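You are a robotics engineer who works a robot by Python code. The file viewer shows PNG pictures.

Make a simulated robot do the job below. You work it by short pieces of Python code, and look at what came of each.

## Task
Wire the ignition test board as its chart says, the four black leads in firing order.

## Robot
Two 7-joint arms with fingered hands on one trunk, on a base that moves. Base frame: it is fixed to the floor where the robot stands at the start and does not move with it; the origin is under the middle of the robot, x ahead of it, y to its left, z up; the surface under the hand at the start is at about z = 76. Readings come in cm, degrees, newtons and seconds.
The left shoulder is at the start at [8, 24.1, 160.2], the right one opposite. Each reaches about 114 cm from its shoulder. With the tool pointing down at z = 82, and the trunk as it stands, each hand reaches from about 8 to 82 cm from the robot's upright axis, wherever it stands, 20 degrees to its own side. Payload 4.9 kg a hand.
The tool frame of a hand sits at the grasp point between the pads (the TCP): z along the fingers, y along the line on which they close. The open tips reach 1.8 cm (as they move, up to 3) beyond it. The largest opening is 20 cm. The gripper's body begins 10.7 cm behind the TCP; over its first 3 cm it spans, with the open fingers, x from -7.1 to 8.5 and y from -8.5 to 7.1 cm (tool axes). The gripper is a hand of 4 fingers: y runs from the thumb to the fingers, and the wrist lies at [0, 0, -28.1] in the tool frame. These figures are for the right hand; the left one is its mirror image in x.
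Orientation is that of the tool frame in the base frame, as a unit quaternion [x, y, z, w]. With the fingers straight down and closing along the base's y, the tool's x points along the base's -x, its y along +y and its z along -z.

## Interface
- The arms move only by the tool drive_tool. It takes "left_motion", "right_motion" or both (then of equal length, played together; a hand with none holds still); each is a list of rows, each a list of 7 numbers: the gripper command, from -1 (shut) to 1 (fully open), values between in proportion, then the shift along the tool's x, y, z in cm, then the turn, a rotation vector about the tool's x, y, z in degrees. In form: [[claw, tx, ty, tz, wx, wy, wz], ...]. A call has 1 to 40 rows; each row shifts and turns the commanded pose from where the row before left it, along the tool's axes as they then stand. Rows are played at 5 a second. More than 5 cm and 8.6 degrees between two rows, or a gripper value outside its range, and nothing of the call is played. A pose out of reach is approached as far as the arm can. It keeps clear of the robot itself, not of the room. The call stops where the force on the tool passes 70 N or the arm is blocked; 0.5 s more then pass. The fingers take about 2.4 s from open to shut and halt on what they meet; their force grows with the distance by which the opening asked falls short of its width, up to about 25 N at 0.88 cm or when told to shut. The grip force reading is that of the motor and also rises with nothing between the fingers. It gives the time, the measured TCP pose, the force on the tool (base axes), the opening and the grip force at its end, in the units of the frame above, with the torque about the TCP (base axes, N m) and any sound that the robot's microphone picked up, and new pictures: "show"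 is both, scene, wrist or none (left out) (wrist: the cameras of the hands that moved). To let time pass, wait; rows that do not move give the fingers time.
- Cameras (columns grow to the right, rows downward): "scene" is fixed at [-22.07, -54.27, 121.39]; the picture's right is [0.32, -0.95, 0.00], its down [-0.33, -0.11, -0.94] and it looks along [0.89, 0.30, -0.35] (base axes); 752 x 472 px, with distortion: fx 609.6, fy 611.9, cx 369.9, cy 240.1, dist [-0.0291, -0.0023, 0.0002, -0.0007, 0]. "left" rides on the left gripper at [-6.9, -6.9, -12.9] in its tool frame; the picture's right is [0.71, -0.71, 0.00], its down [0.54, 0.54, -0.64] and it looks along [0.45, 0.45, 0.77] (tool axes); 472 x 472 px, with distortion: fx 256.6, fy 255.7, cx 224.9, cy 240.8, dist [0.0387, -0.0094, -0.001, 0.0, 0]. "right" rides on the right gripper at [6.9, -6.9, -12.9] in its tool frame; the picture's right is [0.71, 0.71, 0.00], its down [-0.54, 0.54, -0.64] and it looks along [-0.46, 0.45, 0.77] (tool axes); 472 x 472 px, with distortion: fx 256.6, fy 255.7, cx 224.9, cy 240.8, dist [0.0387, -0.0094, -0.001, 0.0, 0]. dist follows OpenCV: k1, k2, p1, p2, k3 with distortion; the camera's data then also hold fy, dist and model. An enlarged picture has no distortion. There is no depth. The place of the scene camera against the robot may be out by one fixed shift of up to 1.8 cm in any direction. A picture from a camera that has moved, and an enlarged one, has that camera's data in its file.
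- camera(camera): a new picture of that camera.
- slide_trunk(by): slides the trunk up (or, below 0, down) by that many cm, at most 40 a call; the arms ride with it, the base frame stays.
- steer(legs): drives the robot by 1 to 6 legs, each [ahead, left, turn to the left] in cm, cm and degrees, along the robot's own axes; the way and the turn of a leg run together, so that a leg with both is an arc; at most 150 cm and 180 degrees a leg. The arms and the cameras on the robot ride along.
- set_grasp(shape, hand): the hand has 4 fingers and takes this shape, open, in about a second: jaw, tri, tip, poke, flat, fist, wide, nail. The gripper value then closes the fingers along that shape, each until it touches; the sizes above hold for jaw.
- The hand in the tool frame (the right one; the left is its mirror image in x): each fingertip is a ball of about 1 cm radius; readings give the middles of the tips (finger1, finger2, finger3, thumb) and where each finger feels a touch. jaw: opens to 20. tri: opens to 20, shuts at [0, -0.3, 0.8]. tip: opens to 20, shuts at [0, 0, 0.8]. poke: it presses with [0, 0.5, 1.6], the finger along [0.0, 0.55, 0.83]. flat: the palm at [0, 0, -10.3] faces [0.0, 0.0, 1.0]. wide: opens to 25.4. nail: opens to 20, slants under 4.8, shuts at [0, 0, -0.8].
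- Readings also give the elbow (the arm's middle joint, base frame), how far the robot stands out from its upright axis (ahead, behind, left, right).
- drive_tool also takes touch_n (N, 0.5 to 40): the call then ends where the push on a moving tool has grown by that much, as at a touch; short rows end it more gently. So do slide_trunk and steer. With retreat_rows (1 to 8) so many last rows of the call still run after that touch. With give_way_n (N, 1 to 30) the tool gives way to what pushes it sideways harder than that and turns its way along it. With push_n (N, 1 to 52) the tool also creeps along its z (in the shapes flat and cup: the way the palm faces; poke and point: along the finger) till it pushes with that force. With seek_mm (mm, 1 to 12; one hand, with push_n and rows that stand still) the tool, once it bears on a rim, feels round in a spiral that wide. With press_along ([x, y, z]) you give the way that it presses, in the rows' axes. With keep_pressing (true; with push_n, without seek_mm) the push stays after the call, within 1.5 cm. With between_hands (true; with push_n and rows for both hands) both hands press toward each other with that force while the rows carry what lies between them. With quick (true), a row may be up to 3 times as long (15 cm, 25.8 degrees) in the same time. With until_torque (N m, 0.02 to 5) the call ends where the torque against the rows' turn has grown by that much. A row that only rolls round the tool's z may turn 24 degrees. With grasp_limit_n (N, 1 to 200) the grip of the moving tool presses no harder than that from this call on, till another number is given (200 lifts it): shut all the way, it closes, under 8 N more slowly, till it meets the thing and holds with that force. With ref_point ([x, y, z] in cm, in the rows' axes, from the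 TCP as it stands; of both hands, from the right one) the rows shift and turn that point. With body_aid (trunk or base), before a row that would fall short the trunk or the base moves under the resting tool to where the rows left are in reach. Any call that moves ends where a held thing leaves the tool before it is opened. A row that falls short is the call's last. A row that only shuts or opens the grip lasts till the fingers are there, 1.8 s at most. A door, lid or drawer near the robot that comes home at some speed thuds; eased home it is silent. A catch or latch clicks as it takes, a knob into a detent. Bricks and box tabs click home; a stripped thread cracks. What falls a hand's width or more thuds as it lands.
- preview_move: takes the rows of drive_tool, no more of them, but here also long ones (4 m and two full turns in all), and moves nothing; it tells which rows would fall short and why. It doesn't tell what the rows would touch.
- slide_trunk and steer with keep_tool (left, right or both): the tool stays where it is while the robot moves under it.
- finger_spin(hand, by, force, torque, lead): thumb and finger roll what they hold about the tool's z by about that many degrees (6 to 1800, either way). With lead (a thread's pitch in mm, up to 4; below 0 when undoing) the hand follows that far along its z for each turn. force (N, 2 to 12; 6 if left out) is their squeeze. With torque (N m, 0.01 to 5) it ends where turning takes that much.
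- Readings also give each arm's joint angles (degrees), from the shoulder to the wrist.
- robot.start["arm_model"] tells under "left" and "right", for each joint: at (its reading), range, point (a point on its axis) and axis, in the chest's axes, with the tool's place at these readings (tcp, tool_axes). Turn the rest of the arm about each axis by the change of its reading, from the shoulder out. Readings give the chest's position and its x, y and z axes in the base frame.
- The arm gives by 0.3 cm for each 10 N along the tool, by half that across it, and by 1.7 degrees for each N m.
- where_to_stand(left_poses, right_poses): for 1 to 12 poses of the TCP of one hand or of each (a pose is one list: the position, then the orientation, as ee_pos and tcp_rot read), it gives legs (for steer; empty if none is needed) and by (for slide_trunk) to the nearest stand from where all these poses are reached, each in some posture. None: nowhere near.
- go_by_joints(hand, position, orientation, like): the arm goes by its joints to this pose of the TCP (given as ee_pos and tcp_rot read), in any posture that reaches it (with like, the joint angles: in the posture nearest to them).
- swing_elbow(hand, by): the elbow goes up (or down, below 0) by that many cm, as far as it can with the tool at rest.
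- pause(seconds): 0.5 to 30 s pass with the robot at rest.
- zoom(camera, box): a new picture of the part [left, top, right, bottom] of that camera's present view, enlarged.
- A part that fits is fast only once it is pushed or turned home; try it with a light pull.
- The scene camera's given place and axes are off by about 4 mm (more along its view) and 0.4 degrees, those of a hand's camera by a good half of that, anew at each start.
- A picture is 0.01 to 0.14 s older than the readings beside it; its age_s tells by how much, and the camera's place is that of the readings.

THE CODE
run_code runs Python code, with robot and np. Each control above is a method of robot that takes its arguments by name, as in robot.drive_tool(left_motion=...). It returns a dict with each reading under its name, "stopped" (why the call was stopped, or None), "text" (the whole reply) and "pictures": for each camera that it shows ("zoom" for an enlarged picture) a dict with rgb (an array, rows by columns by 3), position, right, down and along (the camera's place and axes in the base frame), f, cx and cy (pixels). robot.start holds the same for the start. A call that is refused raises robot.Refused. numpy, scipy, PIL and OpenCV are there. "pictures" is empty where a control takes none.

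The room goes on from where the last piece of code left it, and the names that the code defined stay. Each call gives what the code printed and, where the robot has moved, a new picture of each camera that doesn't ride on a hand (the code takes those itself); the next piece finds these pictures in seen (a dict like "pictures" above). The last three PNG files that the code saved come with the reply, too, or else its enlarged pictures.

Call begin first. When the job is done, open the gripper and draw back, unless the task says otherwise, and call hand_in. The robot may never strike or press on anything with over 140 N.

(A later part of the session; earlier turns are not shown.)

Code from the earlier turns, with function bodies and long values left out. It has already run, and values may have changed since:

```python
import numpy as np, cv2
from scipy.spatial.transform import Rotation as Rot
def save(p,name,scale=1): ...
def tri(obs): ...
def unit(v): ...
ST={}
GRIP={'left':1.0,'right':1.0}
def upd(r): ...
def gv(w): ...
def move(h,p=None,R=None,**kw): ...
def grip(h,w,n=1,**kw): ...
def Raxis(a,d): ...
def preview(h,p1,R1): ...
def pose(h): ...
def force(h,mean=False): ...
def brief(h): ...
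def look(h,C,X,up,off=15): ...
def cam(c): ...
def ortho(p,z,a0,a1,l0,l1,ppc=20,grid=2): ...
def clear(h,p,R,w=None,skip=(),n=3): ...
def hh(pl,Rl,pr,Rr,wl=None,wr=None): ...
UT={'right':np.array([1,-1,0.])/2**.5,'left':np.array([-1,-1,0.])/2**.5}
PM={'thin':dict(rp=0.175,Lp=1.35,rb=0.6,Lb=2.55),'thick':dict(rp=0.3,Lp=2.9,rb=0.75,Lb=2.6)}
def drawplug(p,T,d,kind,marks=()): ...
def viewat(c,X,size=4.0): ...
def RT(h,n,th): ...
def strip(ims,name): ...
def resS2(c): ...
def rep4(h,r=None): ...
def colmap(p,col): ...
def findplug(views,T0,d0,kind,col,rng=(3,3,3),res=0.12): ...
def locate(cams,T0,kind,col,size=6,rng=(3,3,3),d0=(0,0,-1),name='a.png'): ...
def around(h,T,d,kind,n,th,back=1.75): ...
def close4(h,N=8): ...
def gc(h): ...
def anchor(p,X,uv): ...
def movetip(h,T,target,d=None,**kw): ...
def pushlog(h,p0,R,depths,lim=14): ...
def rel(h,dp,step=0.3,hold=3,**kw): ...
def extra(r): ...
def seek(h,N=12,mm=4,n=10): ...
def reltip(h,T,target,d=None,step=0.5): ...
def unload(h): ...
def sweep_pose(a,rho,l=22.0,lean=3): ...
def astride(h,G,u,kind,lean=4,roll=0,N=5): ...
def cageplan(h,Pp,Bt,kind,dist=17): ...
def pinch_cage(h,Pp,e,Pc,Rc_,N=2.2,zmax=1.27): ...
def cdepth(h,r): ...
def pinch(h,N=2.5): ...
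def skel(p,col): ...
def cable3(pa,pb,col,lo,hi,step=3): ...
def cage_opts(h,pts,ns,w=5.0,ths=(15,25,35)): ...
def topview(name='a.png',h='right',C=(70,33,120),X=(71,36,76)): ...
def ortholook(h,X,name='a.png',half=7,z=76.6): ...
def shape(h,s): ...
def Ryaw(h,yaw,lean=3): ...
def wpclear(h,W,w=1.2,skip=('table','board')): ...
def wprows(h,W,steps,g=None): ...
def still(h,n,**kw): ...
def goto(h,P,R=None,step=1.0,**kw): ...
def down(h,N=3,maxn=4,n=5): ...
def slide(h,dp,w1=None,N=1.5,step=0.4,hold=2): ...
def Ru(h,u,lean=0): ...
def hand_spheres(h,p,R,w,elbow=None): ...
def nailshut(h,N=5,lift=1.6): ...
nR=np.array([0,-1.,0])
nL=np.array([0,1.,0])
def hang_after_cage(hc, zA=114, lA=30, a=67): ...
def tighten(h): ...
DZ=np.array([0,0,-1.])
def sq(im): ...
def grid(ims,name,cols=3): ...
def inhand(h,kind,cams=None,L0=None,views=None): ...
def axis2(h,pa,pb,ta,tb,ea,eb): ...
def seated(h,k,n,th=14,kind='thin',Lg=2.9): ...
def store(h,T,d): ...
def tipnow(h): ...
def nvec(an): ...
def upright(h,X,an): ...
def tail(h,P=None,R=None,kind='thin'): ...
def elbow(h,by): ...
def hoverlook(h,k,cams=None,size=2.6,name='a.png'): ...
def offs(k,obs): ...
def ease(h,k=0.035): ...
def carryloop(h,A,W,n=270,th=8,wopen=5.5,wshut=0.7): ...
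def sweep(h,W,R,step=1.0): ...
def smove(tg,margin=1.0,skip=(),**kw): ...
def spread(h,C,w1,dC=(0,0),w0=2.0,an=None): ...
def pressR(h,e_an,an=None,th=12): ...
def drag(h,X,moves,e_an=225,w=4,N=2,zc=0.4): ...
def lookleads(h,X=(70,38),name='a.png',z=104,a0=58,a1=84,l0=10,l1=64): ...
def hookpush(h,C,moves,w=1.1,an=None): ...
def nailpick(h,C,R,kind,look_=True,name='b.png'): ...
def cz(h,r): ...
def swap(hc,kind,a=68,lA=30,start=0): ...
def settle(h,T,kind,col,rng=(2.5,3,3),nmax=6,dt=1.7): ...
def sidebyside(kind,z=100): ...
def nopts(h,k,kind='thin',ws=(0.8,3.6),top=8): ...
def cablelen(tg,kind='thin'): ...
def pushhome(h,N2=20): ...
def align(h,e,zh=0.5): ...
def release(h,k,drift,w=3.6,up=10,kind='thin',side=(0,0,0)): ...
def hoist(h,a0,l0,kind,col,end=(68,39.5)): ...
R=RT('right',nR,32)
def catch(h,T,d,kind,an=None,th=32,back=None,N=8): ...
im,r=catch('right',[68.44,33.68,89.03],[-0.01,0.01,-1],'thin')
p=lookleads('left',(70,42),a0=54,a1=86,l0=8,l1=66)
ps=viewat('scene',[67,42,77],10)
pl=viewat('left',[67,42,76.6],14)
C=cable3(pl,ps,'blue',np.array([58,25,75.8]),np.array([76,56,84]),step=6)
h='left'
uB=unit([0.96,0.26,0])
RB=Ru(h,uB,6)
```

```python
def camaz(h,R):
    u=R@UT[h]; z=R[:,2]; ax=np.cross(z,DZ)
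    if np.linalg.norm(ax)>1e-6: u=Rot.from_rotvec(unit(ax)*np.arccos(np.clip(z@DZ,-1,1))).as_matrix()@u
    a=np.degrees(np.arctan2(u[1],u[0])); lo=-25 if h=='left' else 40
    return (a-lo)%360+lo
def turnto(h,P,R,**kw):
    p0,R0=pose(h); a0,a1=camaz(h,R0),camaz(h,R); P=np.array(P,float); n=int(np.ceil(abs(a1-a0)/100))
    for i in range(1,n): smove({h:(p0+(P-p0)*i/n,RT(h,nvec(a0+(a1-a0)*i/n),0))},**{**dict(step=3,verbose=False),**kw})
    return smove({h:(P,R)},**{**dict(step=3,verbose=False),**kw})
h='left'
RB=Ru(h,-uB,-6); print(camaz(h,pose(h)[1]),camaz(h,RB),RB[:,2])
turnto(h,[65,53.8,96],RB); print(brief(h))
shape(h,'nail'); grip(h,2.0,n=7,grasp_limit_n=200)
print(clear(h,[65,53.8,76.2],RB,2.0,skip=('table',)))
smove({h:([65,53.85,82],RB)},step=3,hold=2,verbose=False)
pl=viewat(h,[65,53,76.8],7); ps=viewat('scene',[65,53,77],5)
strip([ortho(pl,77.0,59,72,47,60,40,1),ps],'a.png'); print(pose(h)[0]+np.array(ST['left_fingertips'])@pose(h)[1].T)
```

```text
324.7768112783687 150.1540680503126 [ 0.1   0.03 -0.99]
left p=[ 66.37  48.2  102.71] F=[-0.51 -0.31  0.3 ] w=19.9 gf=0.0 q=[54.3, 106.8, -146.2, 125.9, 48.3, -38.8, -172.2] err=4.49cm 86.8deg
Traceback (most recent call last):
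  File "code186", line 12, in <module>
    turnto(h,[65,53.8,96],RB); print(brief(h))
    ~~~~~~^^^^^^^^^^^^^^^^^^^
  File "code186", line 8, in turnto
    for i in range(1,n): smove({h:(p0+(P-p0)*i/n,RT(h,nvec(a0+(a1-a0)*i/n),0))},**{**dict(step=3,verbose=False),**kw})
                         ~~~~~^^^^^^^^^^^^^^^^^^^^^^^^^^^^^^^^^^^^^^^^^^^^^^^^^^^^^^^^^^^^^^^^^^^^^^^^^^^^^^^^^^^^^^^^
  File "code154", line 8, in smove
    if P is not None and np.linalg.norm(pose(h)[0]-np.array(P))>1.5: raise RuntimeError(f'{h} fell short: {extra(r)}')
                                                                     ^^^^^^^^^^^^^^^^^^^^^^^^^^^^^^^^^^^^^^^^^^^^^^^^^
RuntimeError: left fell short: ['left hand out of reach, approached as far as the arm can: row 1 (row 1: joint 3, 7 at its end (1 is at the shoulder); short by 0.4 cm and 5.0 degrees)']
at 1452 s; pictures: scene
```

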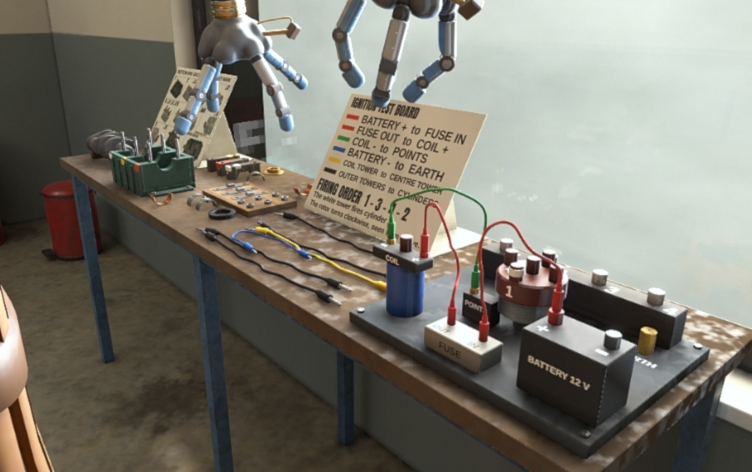

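```python
def curaz(h):
    a=camaz(h,pose(h)[1]); q7=ST[h+'_joint angles'][6]
    if h=='left' and q7<-100 and a>270: a-=360
    if h=='right' and q7<-100 and a<130: a+=360
    return a
def turnto(h,P,R,**kw):
    p0,R0=pose(h); a0,a1=curaz(h),camaz(h,R); P=np.array(P,float); n=int(np.ceil(abs(a1-a0)/100))
    for i in range(1,n): smove({h:(p0+(P-p0)*i/n,RT(h,nvec(a0+(a1-a0)*i/n),0))},**{**dict(step=3,verbose=False),**kw})
    return smove({h:(P,R)},**{**dict(step=3,verbose=False),**kw})
h='left'
turnto(h,[65,53.8,96],RB); print(brief(h))
shape(h,'nail'); grip(h,2.0,n=7,grasp_limit_n=200)
print(clear(h,[65,53.8,76.2],RB,2.0,skip=('table',)))
smove({h:([65,53.85,82],RB)},step=3,hold=2,verbose=False)
pl=viewat(h,[65,53,76.8],7); ps=viewat('scene',[65,53,77],5)
strip([ortho(pl,77.0,59,72,47,60,40,1),ps],'a.png'); print(pose(h)[0]+np.array(ST['left_fingertips'])@pose(h)[1].T)
```

```text
left p=[65.04 53.64 95.94] F=[0.89 0.07 0.6 ] w=19.9 gf=0.0 q=[88.0, 69.6, -121.2, 114.3, 51.7, -68.9, -36.3]
[(5.25, 'tray'), (6.65, 'nut10'), (7.03, 'ring')]
[[50.94 50.33 81.6 ]
 [65.47 52.13 82.62]
 [79.02 57.94 84.75]
 [64.55 55.97 82.56]]
at 1466 s; pictures: scene, a.png
```

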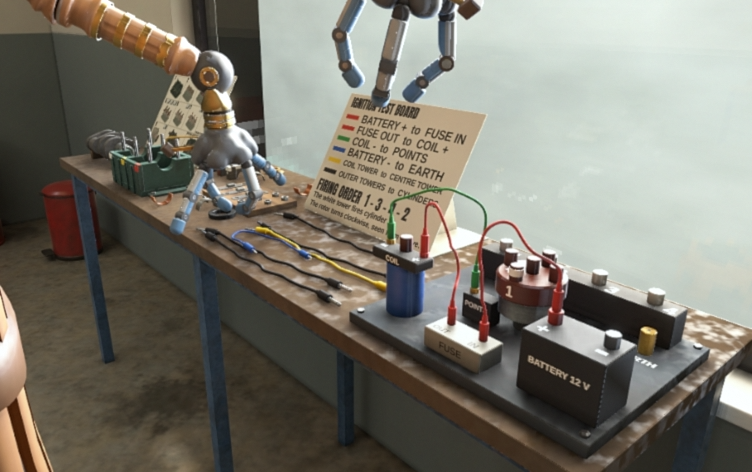

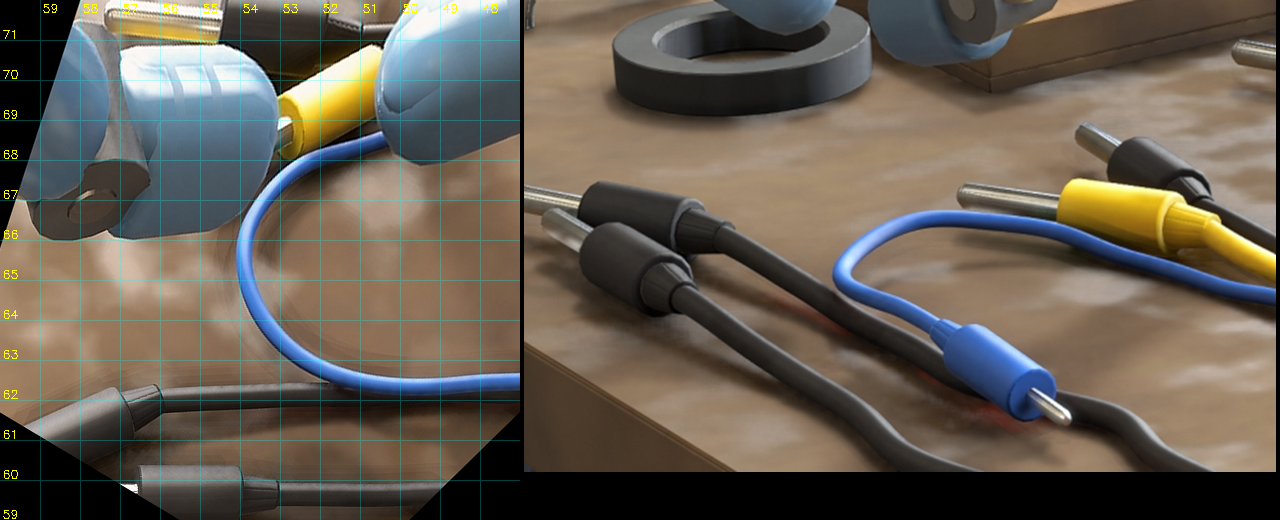

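```python
C=cable3(pl,ps,'blue',np.array([61.5,49,76.0]),np.array([70,55,78.2]),step=10); print(np.round(C[np.argsort(C[:,0])],2).tolist())
h='left'
goto(h,[64.9,53.8,78.2],RB); p,_=pose(h); rel(h,[0,0,76.6-p[2]],step=0.45,hold=1,touch_n=4); r=down(h,5)
p,R=pose(h); a=viewat(h,p+[0,0,0.8],3.5); b=viewat('scene',p+[0,0,0.8],3.5)
GRIP[h]=-1
r=upd(robot.drive_tool(left_motion=[[-1,0,0,0,0,0,0]]*4,push_n=5,grasp_limit_n=3)); rep4(h,r)
a2=viewat(h,p+[0,0,0.8],3.5); b2=viewat('scene',p+[0,0,0.8],3.5)
p,R=pose(h); r=move(h,p+[0,0,1.6],R,step=0.5,hold=1,verbose=False); rep4(h,r); p,R=pose(h)
grid([a,a2,viewat(h,p+[0,0,0.8],3.5),b,b2,viewat('scene',p+[0,0,0.8],3.5)],'a.png')
```

```text
[[61.98, 50.01, 77.72], [63.35, 52.32, 76.4], [65.42, 53.92, 76.76], [65.58, 53.96, 76.8], [66.12, 53.71, 76.92], [66.35, 53.65, 76.92], [66.48, 53.57, 76.92], [66.63, 53.53, 76.92], [67.05, 53.29, 76.84], [67.48, 52.94, 76.8], [68.1, 52.13, 76.76], [68.31, 51.86, 76.68], [68.39, 51.57, 76.68], [68.57, 51.03, 76.64], [68.81, 50.44, 76.52]]
rel [ 0.    0.   -1.84] got [ 0.02 -0.06 -1.93] F [-0.57  0.36  0.3 ] 
left p=[64.72 54.07 76.14] F=[-0.86  0.07  4.2 ] w=2.16 gf=0.1 [[0.03, 1.9, -0.94], [-0.03, -1.87, -0.86]] [None, [-0.63, 1.28, -0.05], None, [-0.52, -1.32, 0.04]] None
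left p=[64.91 54.02 76.2 ] F=[ 0.45 -0.55  6.1 ] w=0.0 gf=3.0 [[-14.54, -0.03, -1.27], [0.01, 1.01, -0.82], [14.47, 0.02, -1.27], [0.05, -0.92, -0.83]] [None, [-0.56, 0.26, 0.19], None, [-0.62, -0.22, 0.15]]
left p=[65.17 53.86 77.54] F=[ 0.11 -1.34  0.3 ] w=0.0 gf=3.1 [[-13.19, -0.06, -0.18], [-0.04, 1.02, -0.76], [13.15, -0.02, -0.15], [0.01, -0.82, -0.68]] None
at 1474 s; pictures: scene, a.png
```

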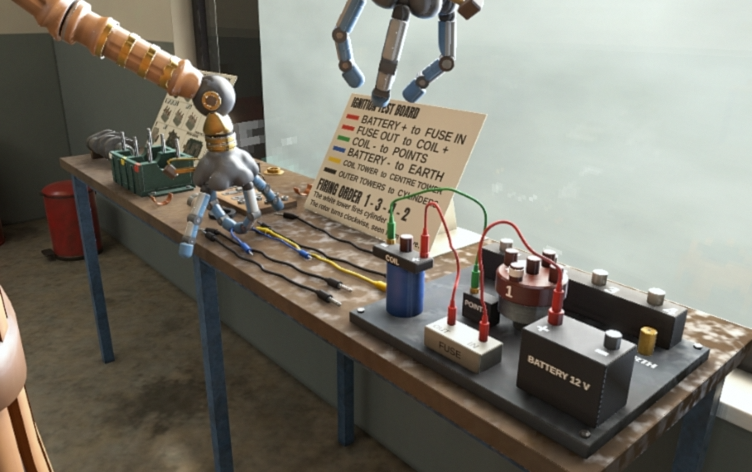

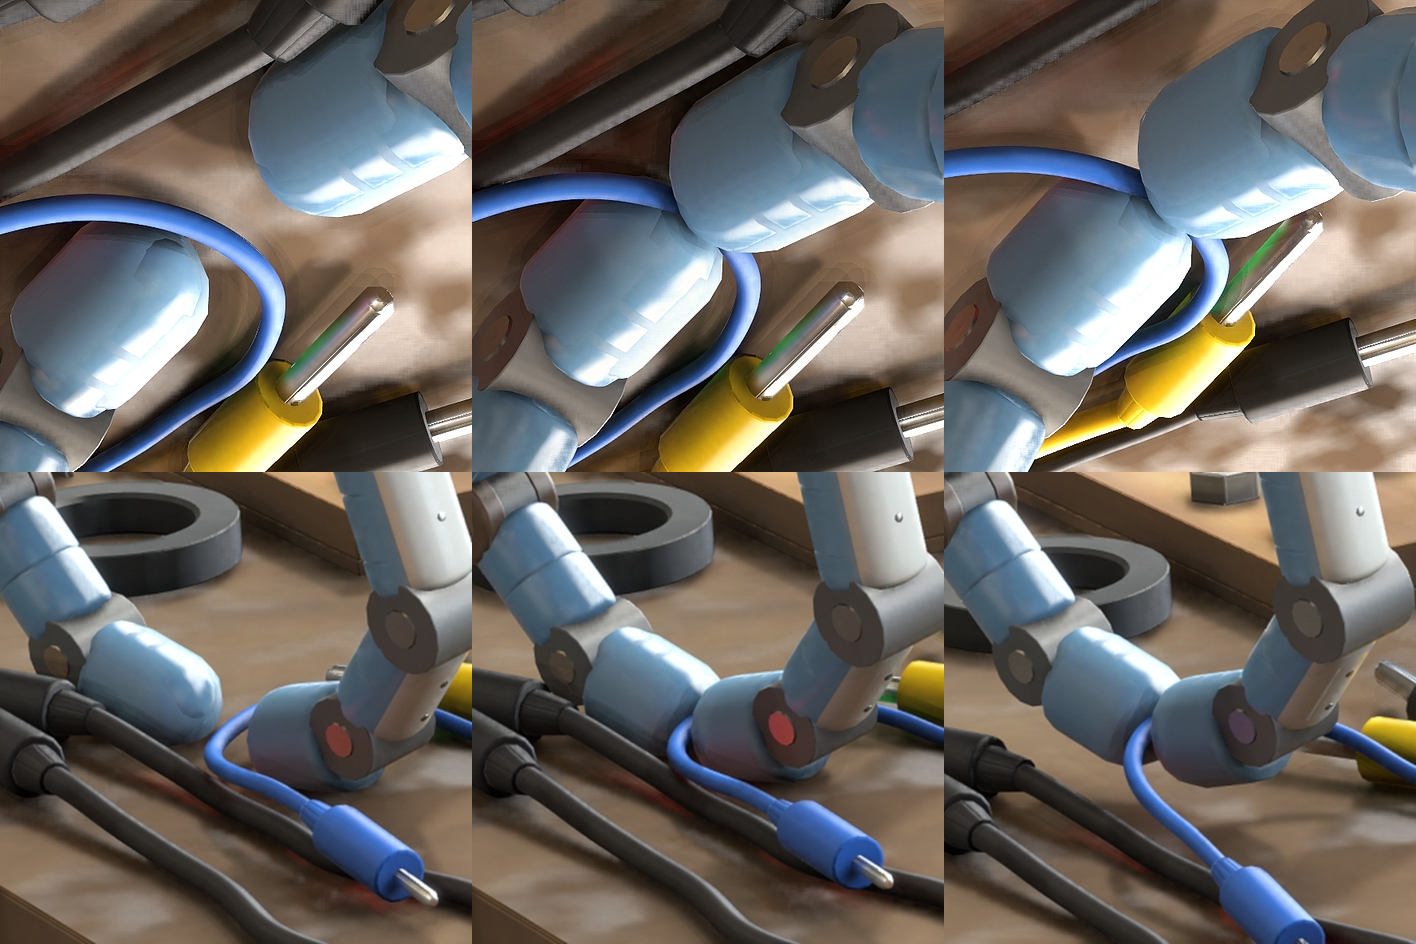

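```python
h='left'; p,R=pose(h)
r=move(h,p+[0.3,-2,5],R,step=0.8,hold=1,verbose=False); rep4(h,r); p,R=pose(h)
a=viewat(h,p+[0,0,0.8],3); b=viewat('scene',p+[0,0,0.8],3)
r=upd(robot.pause(seconds=10)); rep4(h,r)
grid([a,viewat(h,p+[0,0,0.8],3),b,viewat('scene',p+[0,0,0.8],3),viewat('scene',p+[0,-6,-2],12)],'a.png',3)
Rn=Raxis([1,0,0],-35)@Ru(h,[0,1,0],0); print(camaz(h,Rn),Rn[:,2])
for dz in(15,17,19):
    G=np.array([68,35,112-dz]); Rc2=RT('right',nR,32); print(dz,hh([68,38,112],Rn,G-0.75*Rc2[:,2],Rc2,0,5.5))
```

```text
left p=[64.84 52.19 82.44] F=[-0.28  0.65  0.7 ] w=0.0 gf=2.6 q=[85.3, 59.5, -127.3, 100.0, 43.8, -60.7, -37.9] err=0.71cm 0.3deg
left p=[64.84 52.19 82.44] F=[-0.28  0.65  0.7 ] w=0.0 gf=2.6 [[-13.19, -0.06, -0.18], [-0.04, 1.02, -0.76], [13.15, -0.02, -0.15], [0.01, -0.82, -0.68]] None
left p=[64.85 52.19 82.41] F=[-0.05  0.09  0.2 ] w=0.0 gf=3.0 [[-13.19, -0.06, -0.18], [-0.04, 1.02, -0.76], [13.15, -0.02, -0.15], [0.01, -0.82, -0.68]] None
45.0 [ 0.   -0.57 -0.82]
15 -0.2479817436318621
17 0.7466928517152747
19 1.861059005181203
at 1486 s; pictures: scene, a.png
```

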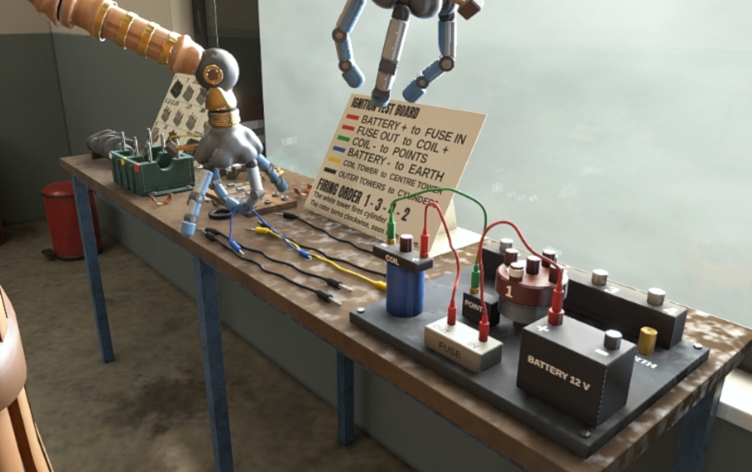

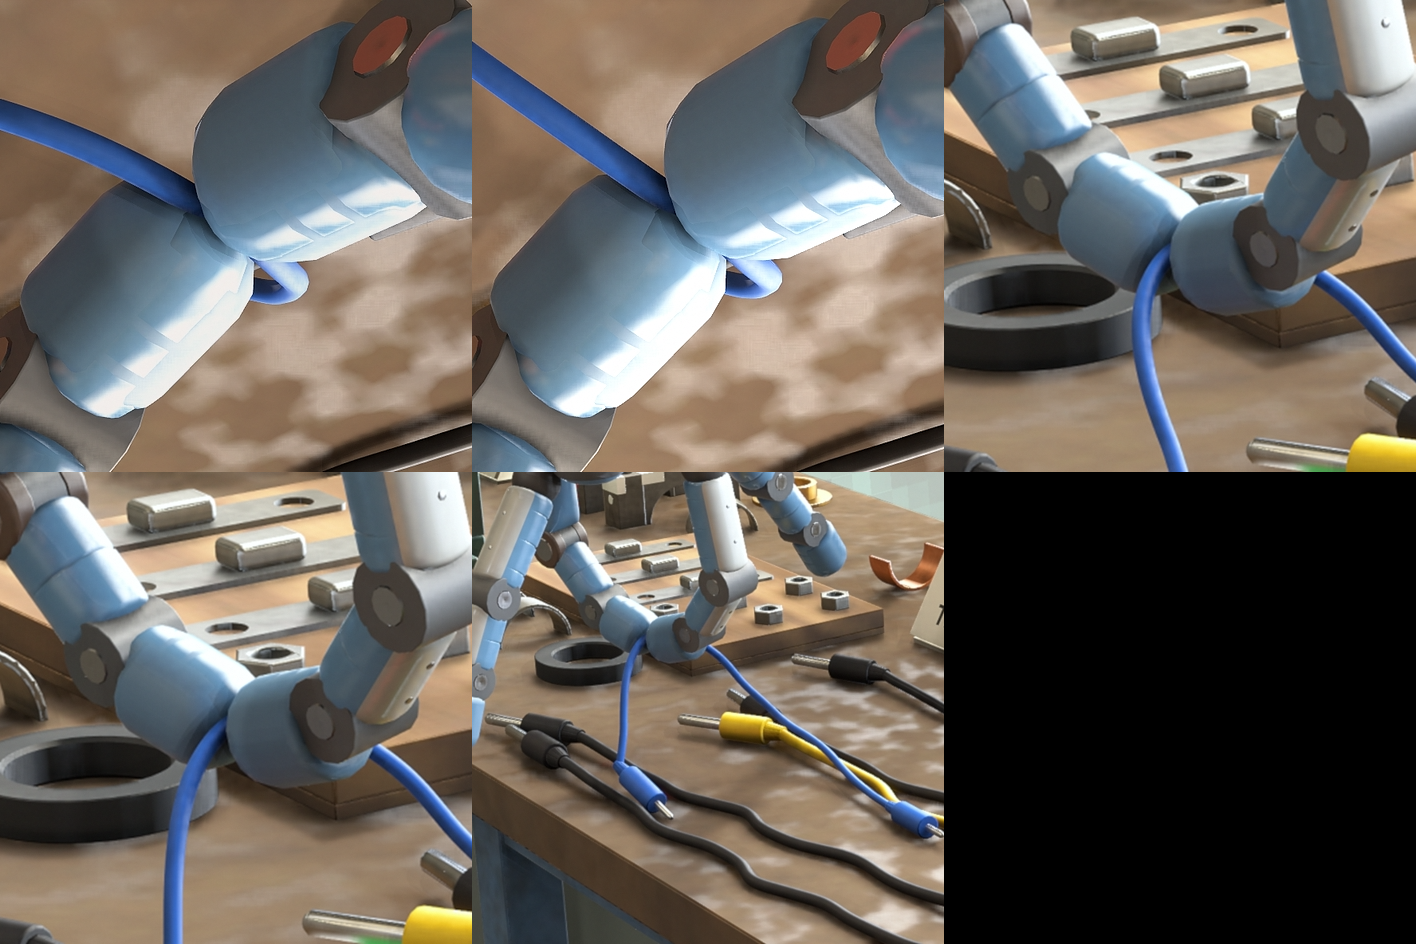

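```python
h='left'; Rc2=RT('right',nR,32)
best=None
for yaw in(-30,-45,-60):
  for lean in(15,25,35):
    ub=np.array([np.cos(np.radians(yaw)),np.sin(np.radians(yaw)),0]); Rn=Raxis([1,0,0],-lean)@Ru(h,-ub,0)
    G=np.array([67,39,109])+ub*3-[0,0,17]; print(yaw,lean,round(camaz(h,Rn)),round(hh([67,39,109],Rn,G-0.75*Rc2[:,2],Rc2,0,5.5),1))
ub=nvec(-45); Rn=Raxis([1,0,0],-25)@Ru(h,-ub,0)
p,R=pose(h)
smove({h:([66.5,48,90],R)},step=1.5,verbose=False)
smove({h:([67,43,100],Ru(h,-nvec(-15),0))},step=1.5,verbose=False)
r=smove({h:([67,40,110],Rn)},step=1.2,hold=2,verbose=False); rep4(h,r)
B=np.array([67,40,110])+ub*3-[0,0,20]
smove({'right':(B+nR*13+[0,0,12],RT('right',nR,31))},step=3,verbose=False)
smove({'right':(B+nR*11+[0,0,6.5],RT('right',nR,31))},step=3,hold=1,verbose=False,margin=0.3)
strip([viewat('scene',[67,38,100],14),cam('right')],'b.png')
T,d,vs=locate(['right','scene'],B,'thin','blue',size=7,rng=(2.5,3,3))
```

```text
-30 15 105 2.4
-30 25 105 2.7
-30 35 105 2.9
-45 15 90 3.0
-45 25 90 3.2
-45 35 90 3.4
-60 15 75 0.5
-60 25 75 1.7
-60 35 75 3.0
left p=[ 66.81  40.26 109.97] F=[ 0.89  0.07 -0.5 ] w=0.0 gf=3.1 [[-13.19, -0.06, -0.18], [-0.04, 1.02, -0.76], [13.15, -0.02, -0.15], [0.01, -0.82, -0.68]] None
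plug [69.89 38.05 87.76] [-0.01 -0.01 -1.  ] 0.89 [0.33, 0.48]
at 1497 s; pictures: scene, b.png, a.png
```

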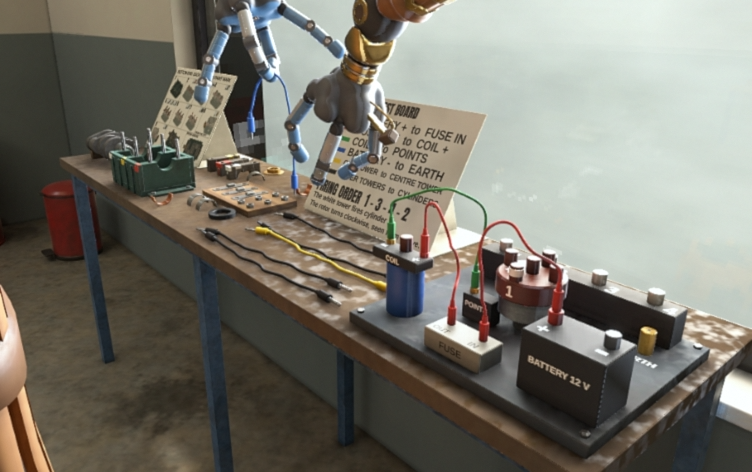

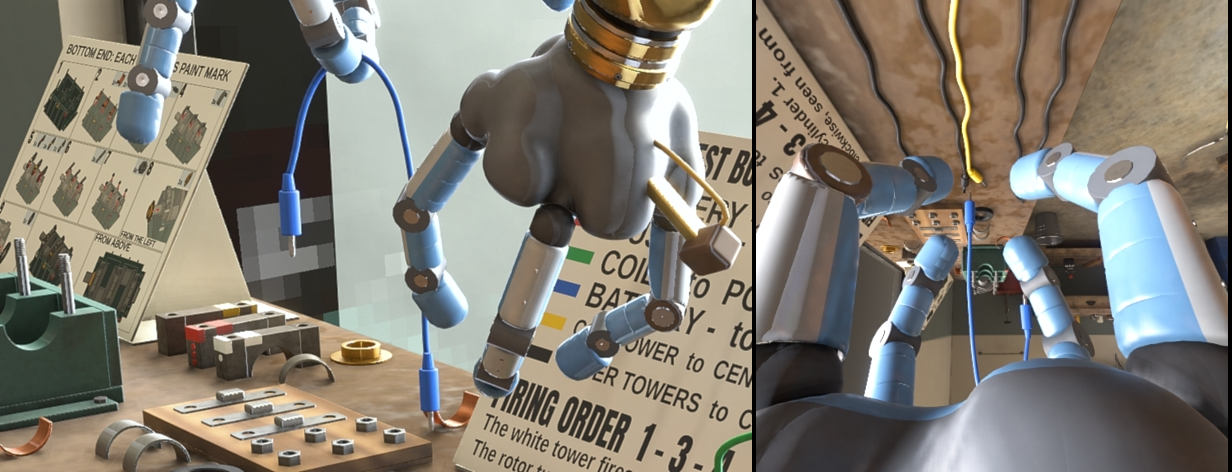

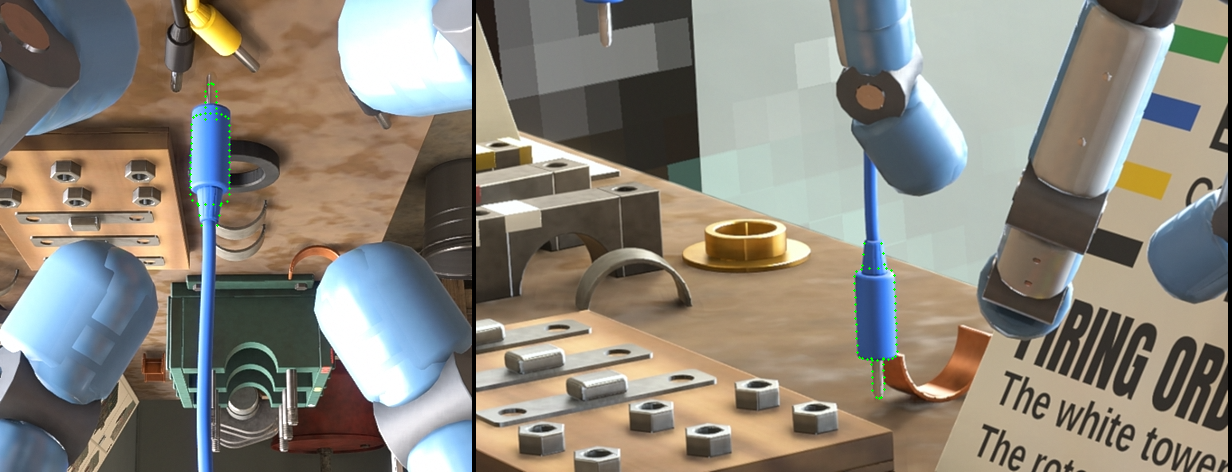

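```python
T,d,vs=settle('right',T,'thin','blue',rng=(1.5,1.8,1),nmax=3,dt=0.6)
im,r=catch('right',T,d,'thin'); strip(im,'b.png')
```

```text
plug [69.73 37.9  87.57] [-0.02 -0.02 -1.  ] 0.91 [0.42, 0.41]
plug [69.84 38.16 87.51] [-0.01 -0.01 -1.  ] 0.91 [0.43, 0.42]
plug [69.79 37.92 87.62] [-0.02 -0.02 -1.  ] 0.92 [0.45, 0.44]
right p=[69.79 37.58 91.3 ] F=[-0.1  -0.41  1.  ] w=0.63 gf=8.0 [[1.21, 0.01, 0.76], [0.16, 1.4, 0.83], [-1.53, -0.08, 0.81], [0.02, -1.28, 0.78]] [[0.54, 0.0, 0.98], [-0.14, 0.69, 0.66], [-0.79, -0.03, 0.7], [-0.03, -0.57, 1.03]]
gc [69.86 38.14 90.71] G [69.84 37.99 90.67] 1509.4
at 1509 s; pictures: scene, a.png, b.png
```

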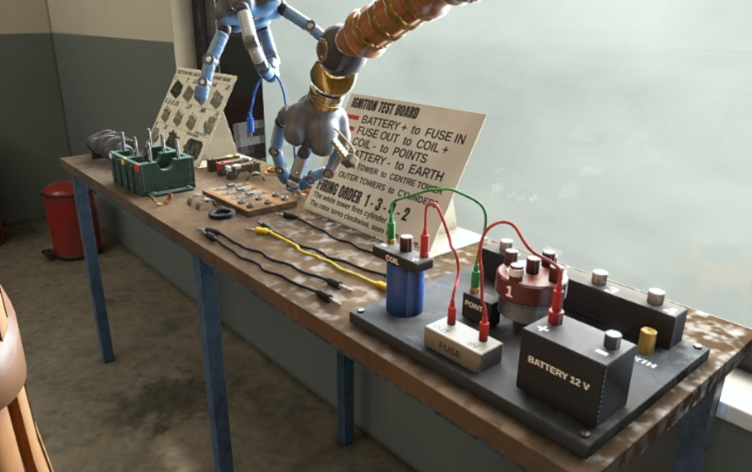

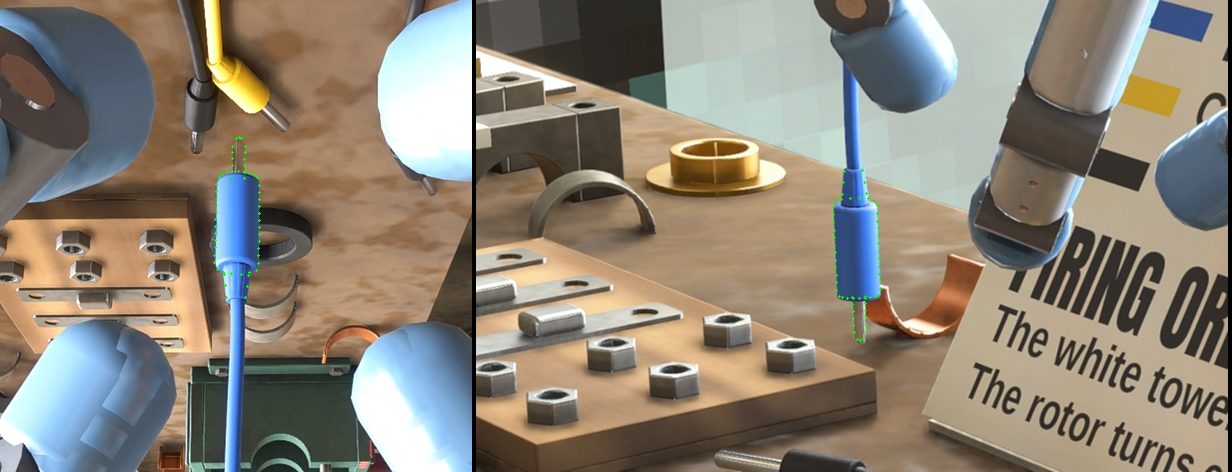

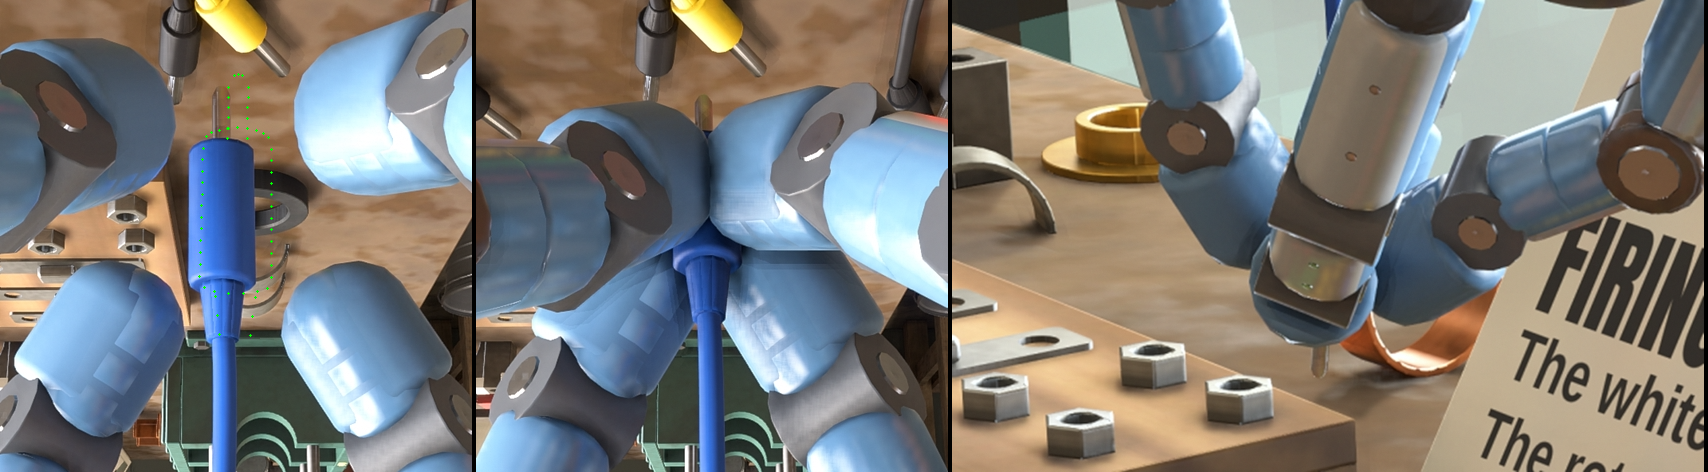

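```python
Rh=pose('right')[1]; Ro=pose('left')[1]; Ro2=Raxis([1,0,0],-25)@Ru('left',-nvec(-20),0)
seq=[{'right':([68,32,97],Rh),'left':([66,43,108],Ro2)},{'right':([68,29.5,108],Rh),'left':([66,43,106],Ro2)},{'right':([68,30,116],Rh),'left':([66,39,104],Ro2)}]
for s_ in seq:
    print(round(hh(*s_['left'],*s_['right']),1),round(np.linalg.norm(np.array(s_['right'][0])+[0,0.4,1.2]-s_['left'][0]),1))
for s_ in seq:
    r=smove(s_,step=1.5,verbose=False); print(force('right'))
im=viewat('scene',[67,35,104],18)
grip('left',4.5,n=3,grasp_limit_n=200)
smove({'left':([66,55,101],Ro2)},step=2,verbose=False)
shape('left','jaw'); grip('left',5.5,n=4)
turnto('left',[67,44,96],RT('left',nL,31),hold=2)
strip([im,viewat('scene',[68,34,102],19)],'b.png')
T,d,vs=settle('left',[67.3,33.3,90],'thin','blue')
```

```text
8.3 14.6
7.0 13.6
5.1 15.9
[ 0.79 -0.92 -0.1 ]
[-0.55 -0.45  1.3 ]
[-0.91  0.73  0.2 ]
plug [66.31 35.92 89.43] [-0.06 -0.04 -1.  ] 0.68 [0.18, 0.5]
plug [65.66 35.07 90.05] [ 0.01  0.08 -1.  ] 0.72 [0.23, 0.49]
plug [65.18 33.29 90.4 ] [-0.03 -0.02 -1.  ] 0.91 [0.42, 0.45]
plug [66.05 34.28 90.39] [ 0.13  0.21 -0.97] 0.83 [0.27, 0.45]
plug [67.5  35.78 89.7 ] [ 0.08  0.1  -0.99] 0.82 [0.14, 0.47]
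plug [67.19 35.95 89.71] [ 0.08  0.13 -0.99] 0.83 [0.18, 0.46]
at 1549 s; pictures: scene, b.png, a.png
```

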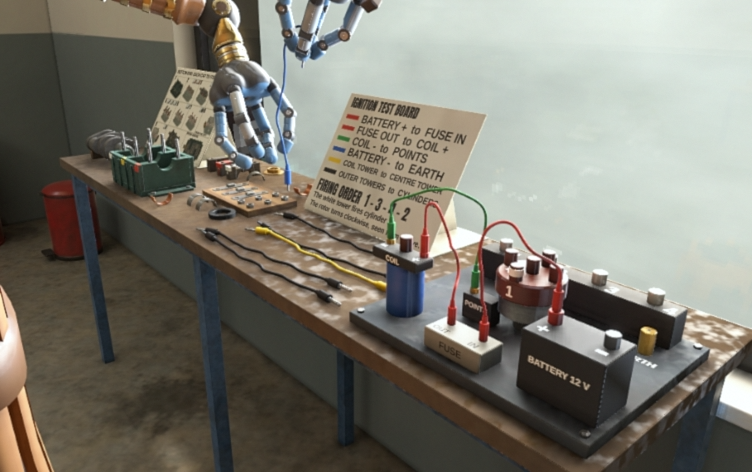

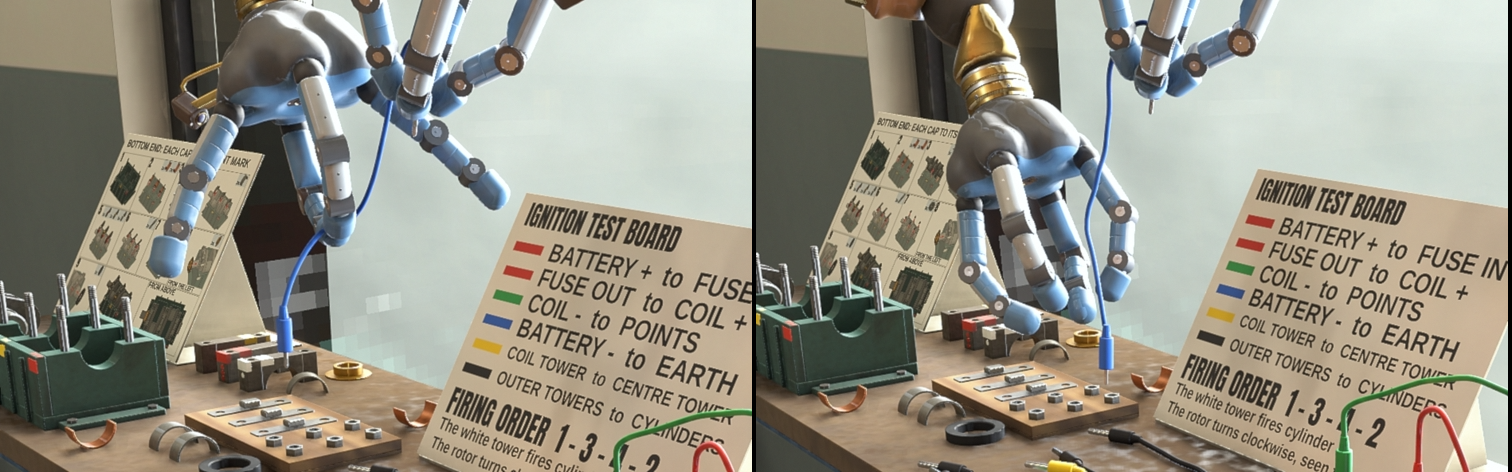

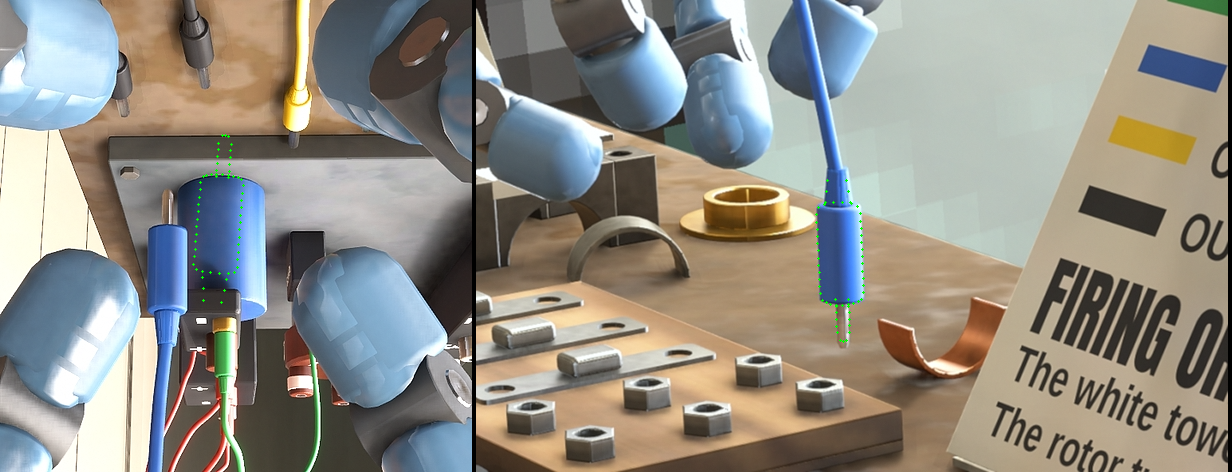

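```python
T,e=tri([(vs[0],(168,189)),(vs[1],(367,346))]); print(T,e)
for i in range(2):
    T,d,vs=locate(['left','scene'],T,'thin','blue',size=6,rng=(0.4,0.4,0.4)); upd(robot.pause(seconds=0.6))
```

```text
[65.51 33.42 90.34] [0.1 0.1]
plug [65.42 33.09 90.26] [-0. -0. -1.] 0.9 [0.48, 0.39]
plug [65.5  33.24 90.23] [-0.01  0.03 -1.  ] 0.93 [0.55, 0.28]
at 1550 s; pictures: scene, a.png
```

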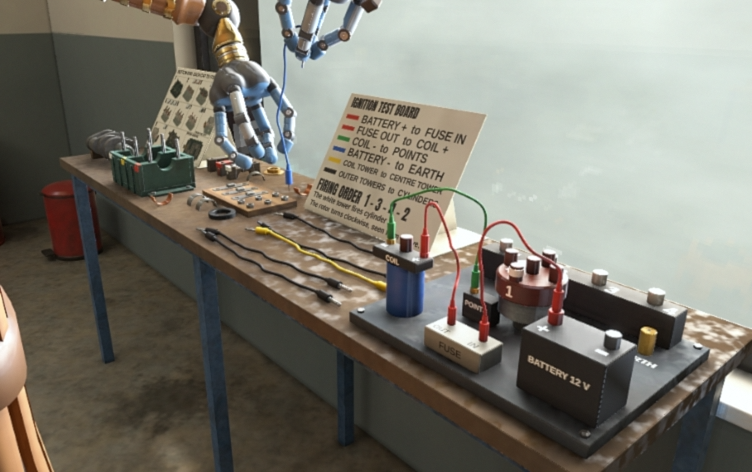

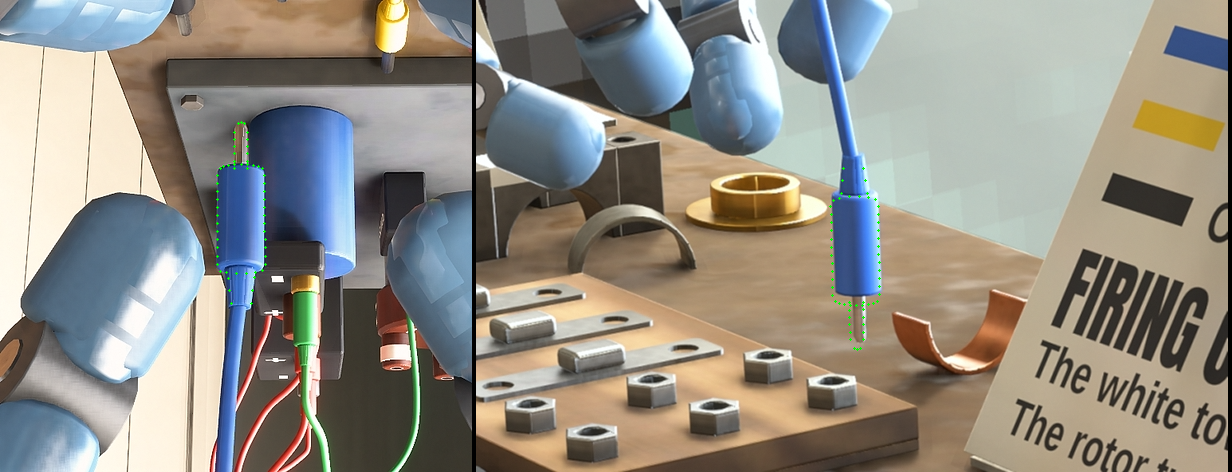

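```python
im,r=catch('left',[65.47,33.25,90.22],[0,0,-1],'thin',back=1.65); strip(im,'b.png')
t=r.get('left_touch')
if t and all(x is not None for x in t): V=sidebyside('thin')
```

```text
left p=[65.49 33.7  93.98] F=[ 0.19 -0.7   0.5 ] w=0.59 gf=6.2 [[-1.24, -0.03, 0.86], [0.0, 1.36, 0.89], [1.45, -0.01, 0.78], [-0.06, -1.33, 0.93]] [[-0.54, -0.03, 1.06], [-0.02, 0.58, 0.84], [0.72, -0.01, 0.73], [-0.03, -0.7, 1.04]]
gc [65.56 33.21 93.34] G [65.47 33.25 93.22] 1555.3
right p=[ 65.94  20.94 101.99] F=[-0.21  0.34  0.  ] w=0.68 gf=25.1 [[1.11, 0.02, 0.71], [0.08, 1.31, 0.82], [-1.36, 0.03, 0.78], [-0.01, -1.1, 0.73]] [[0.49, 0.03, 0.84], [-0.04, 0.67, 0.71], [-0.66, 0.05, 0.67], [0.08, -0.54, 0.89]]
left p=[66.23 38.98 96.06] F=[1.04 0.98 0.2 ] w=0.69 gf=18.0 [[-1.17, 0.0, 0.8], [-0.13, 1.23, 0.86], [1.35, 0.03, 0.78], [-0.03, -1.3, 0.76]] [[-0.5, -0.02, 0.94], [-0.01, 0.63, 0.83], [0.7, -0.17, 0.74], [0.06, -0.54, 0.86]]
right [65.85 19.44 99.4 ]
right p=[ 65.84  19.09 100.14] F=[-0.44 -0.62  0.1 ] w=0.68 gf=24.9 [[1.11, 0.02, 0.71], [0.08, 1.31, 0.82], [-1.36, 0.03, 0.78], [-0.01, -1.1, 0.73]] None
left [66.09 36.83 99.08]
left p=[65.99 37.05 99.85] F=[-0.04  0.45  0.6 ] w=0.69 gf=17.3 [[-1.17, 0.0, 0.8], [0.05, 1.19, 0.84], [1.35, 0.03, 0.78], [-0.03, -1.3, 0.76]] None
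at 1562 s; pictures: scene, b.png, a.png
```

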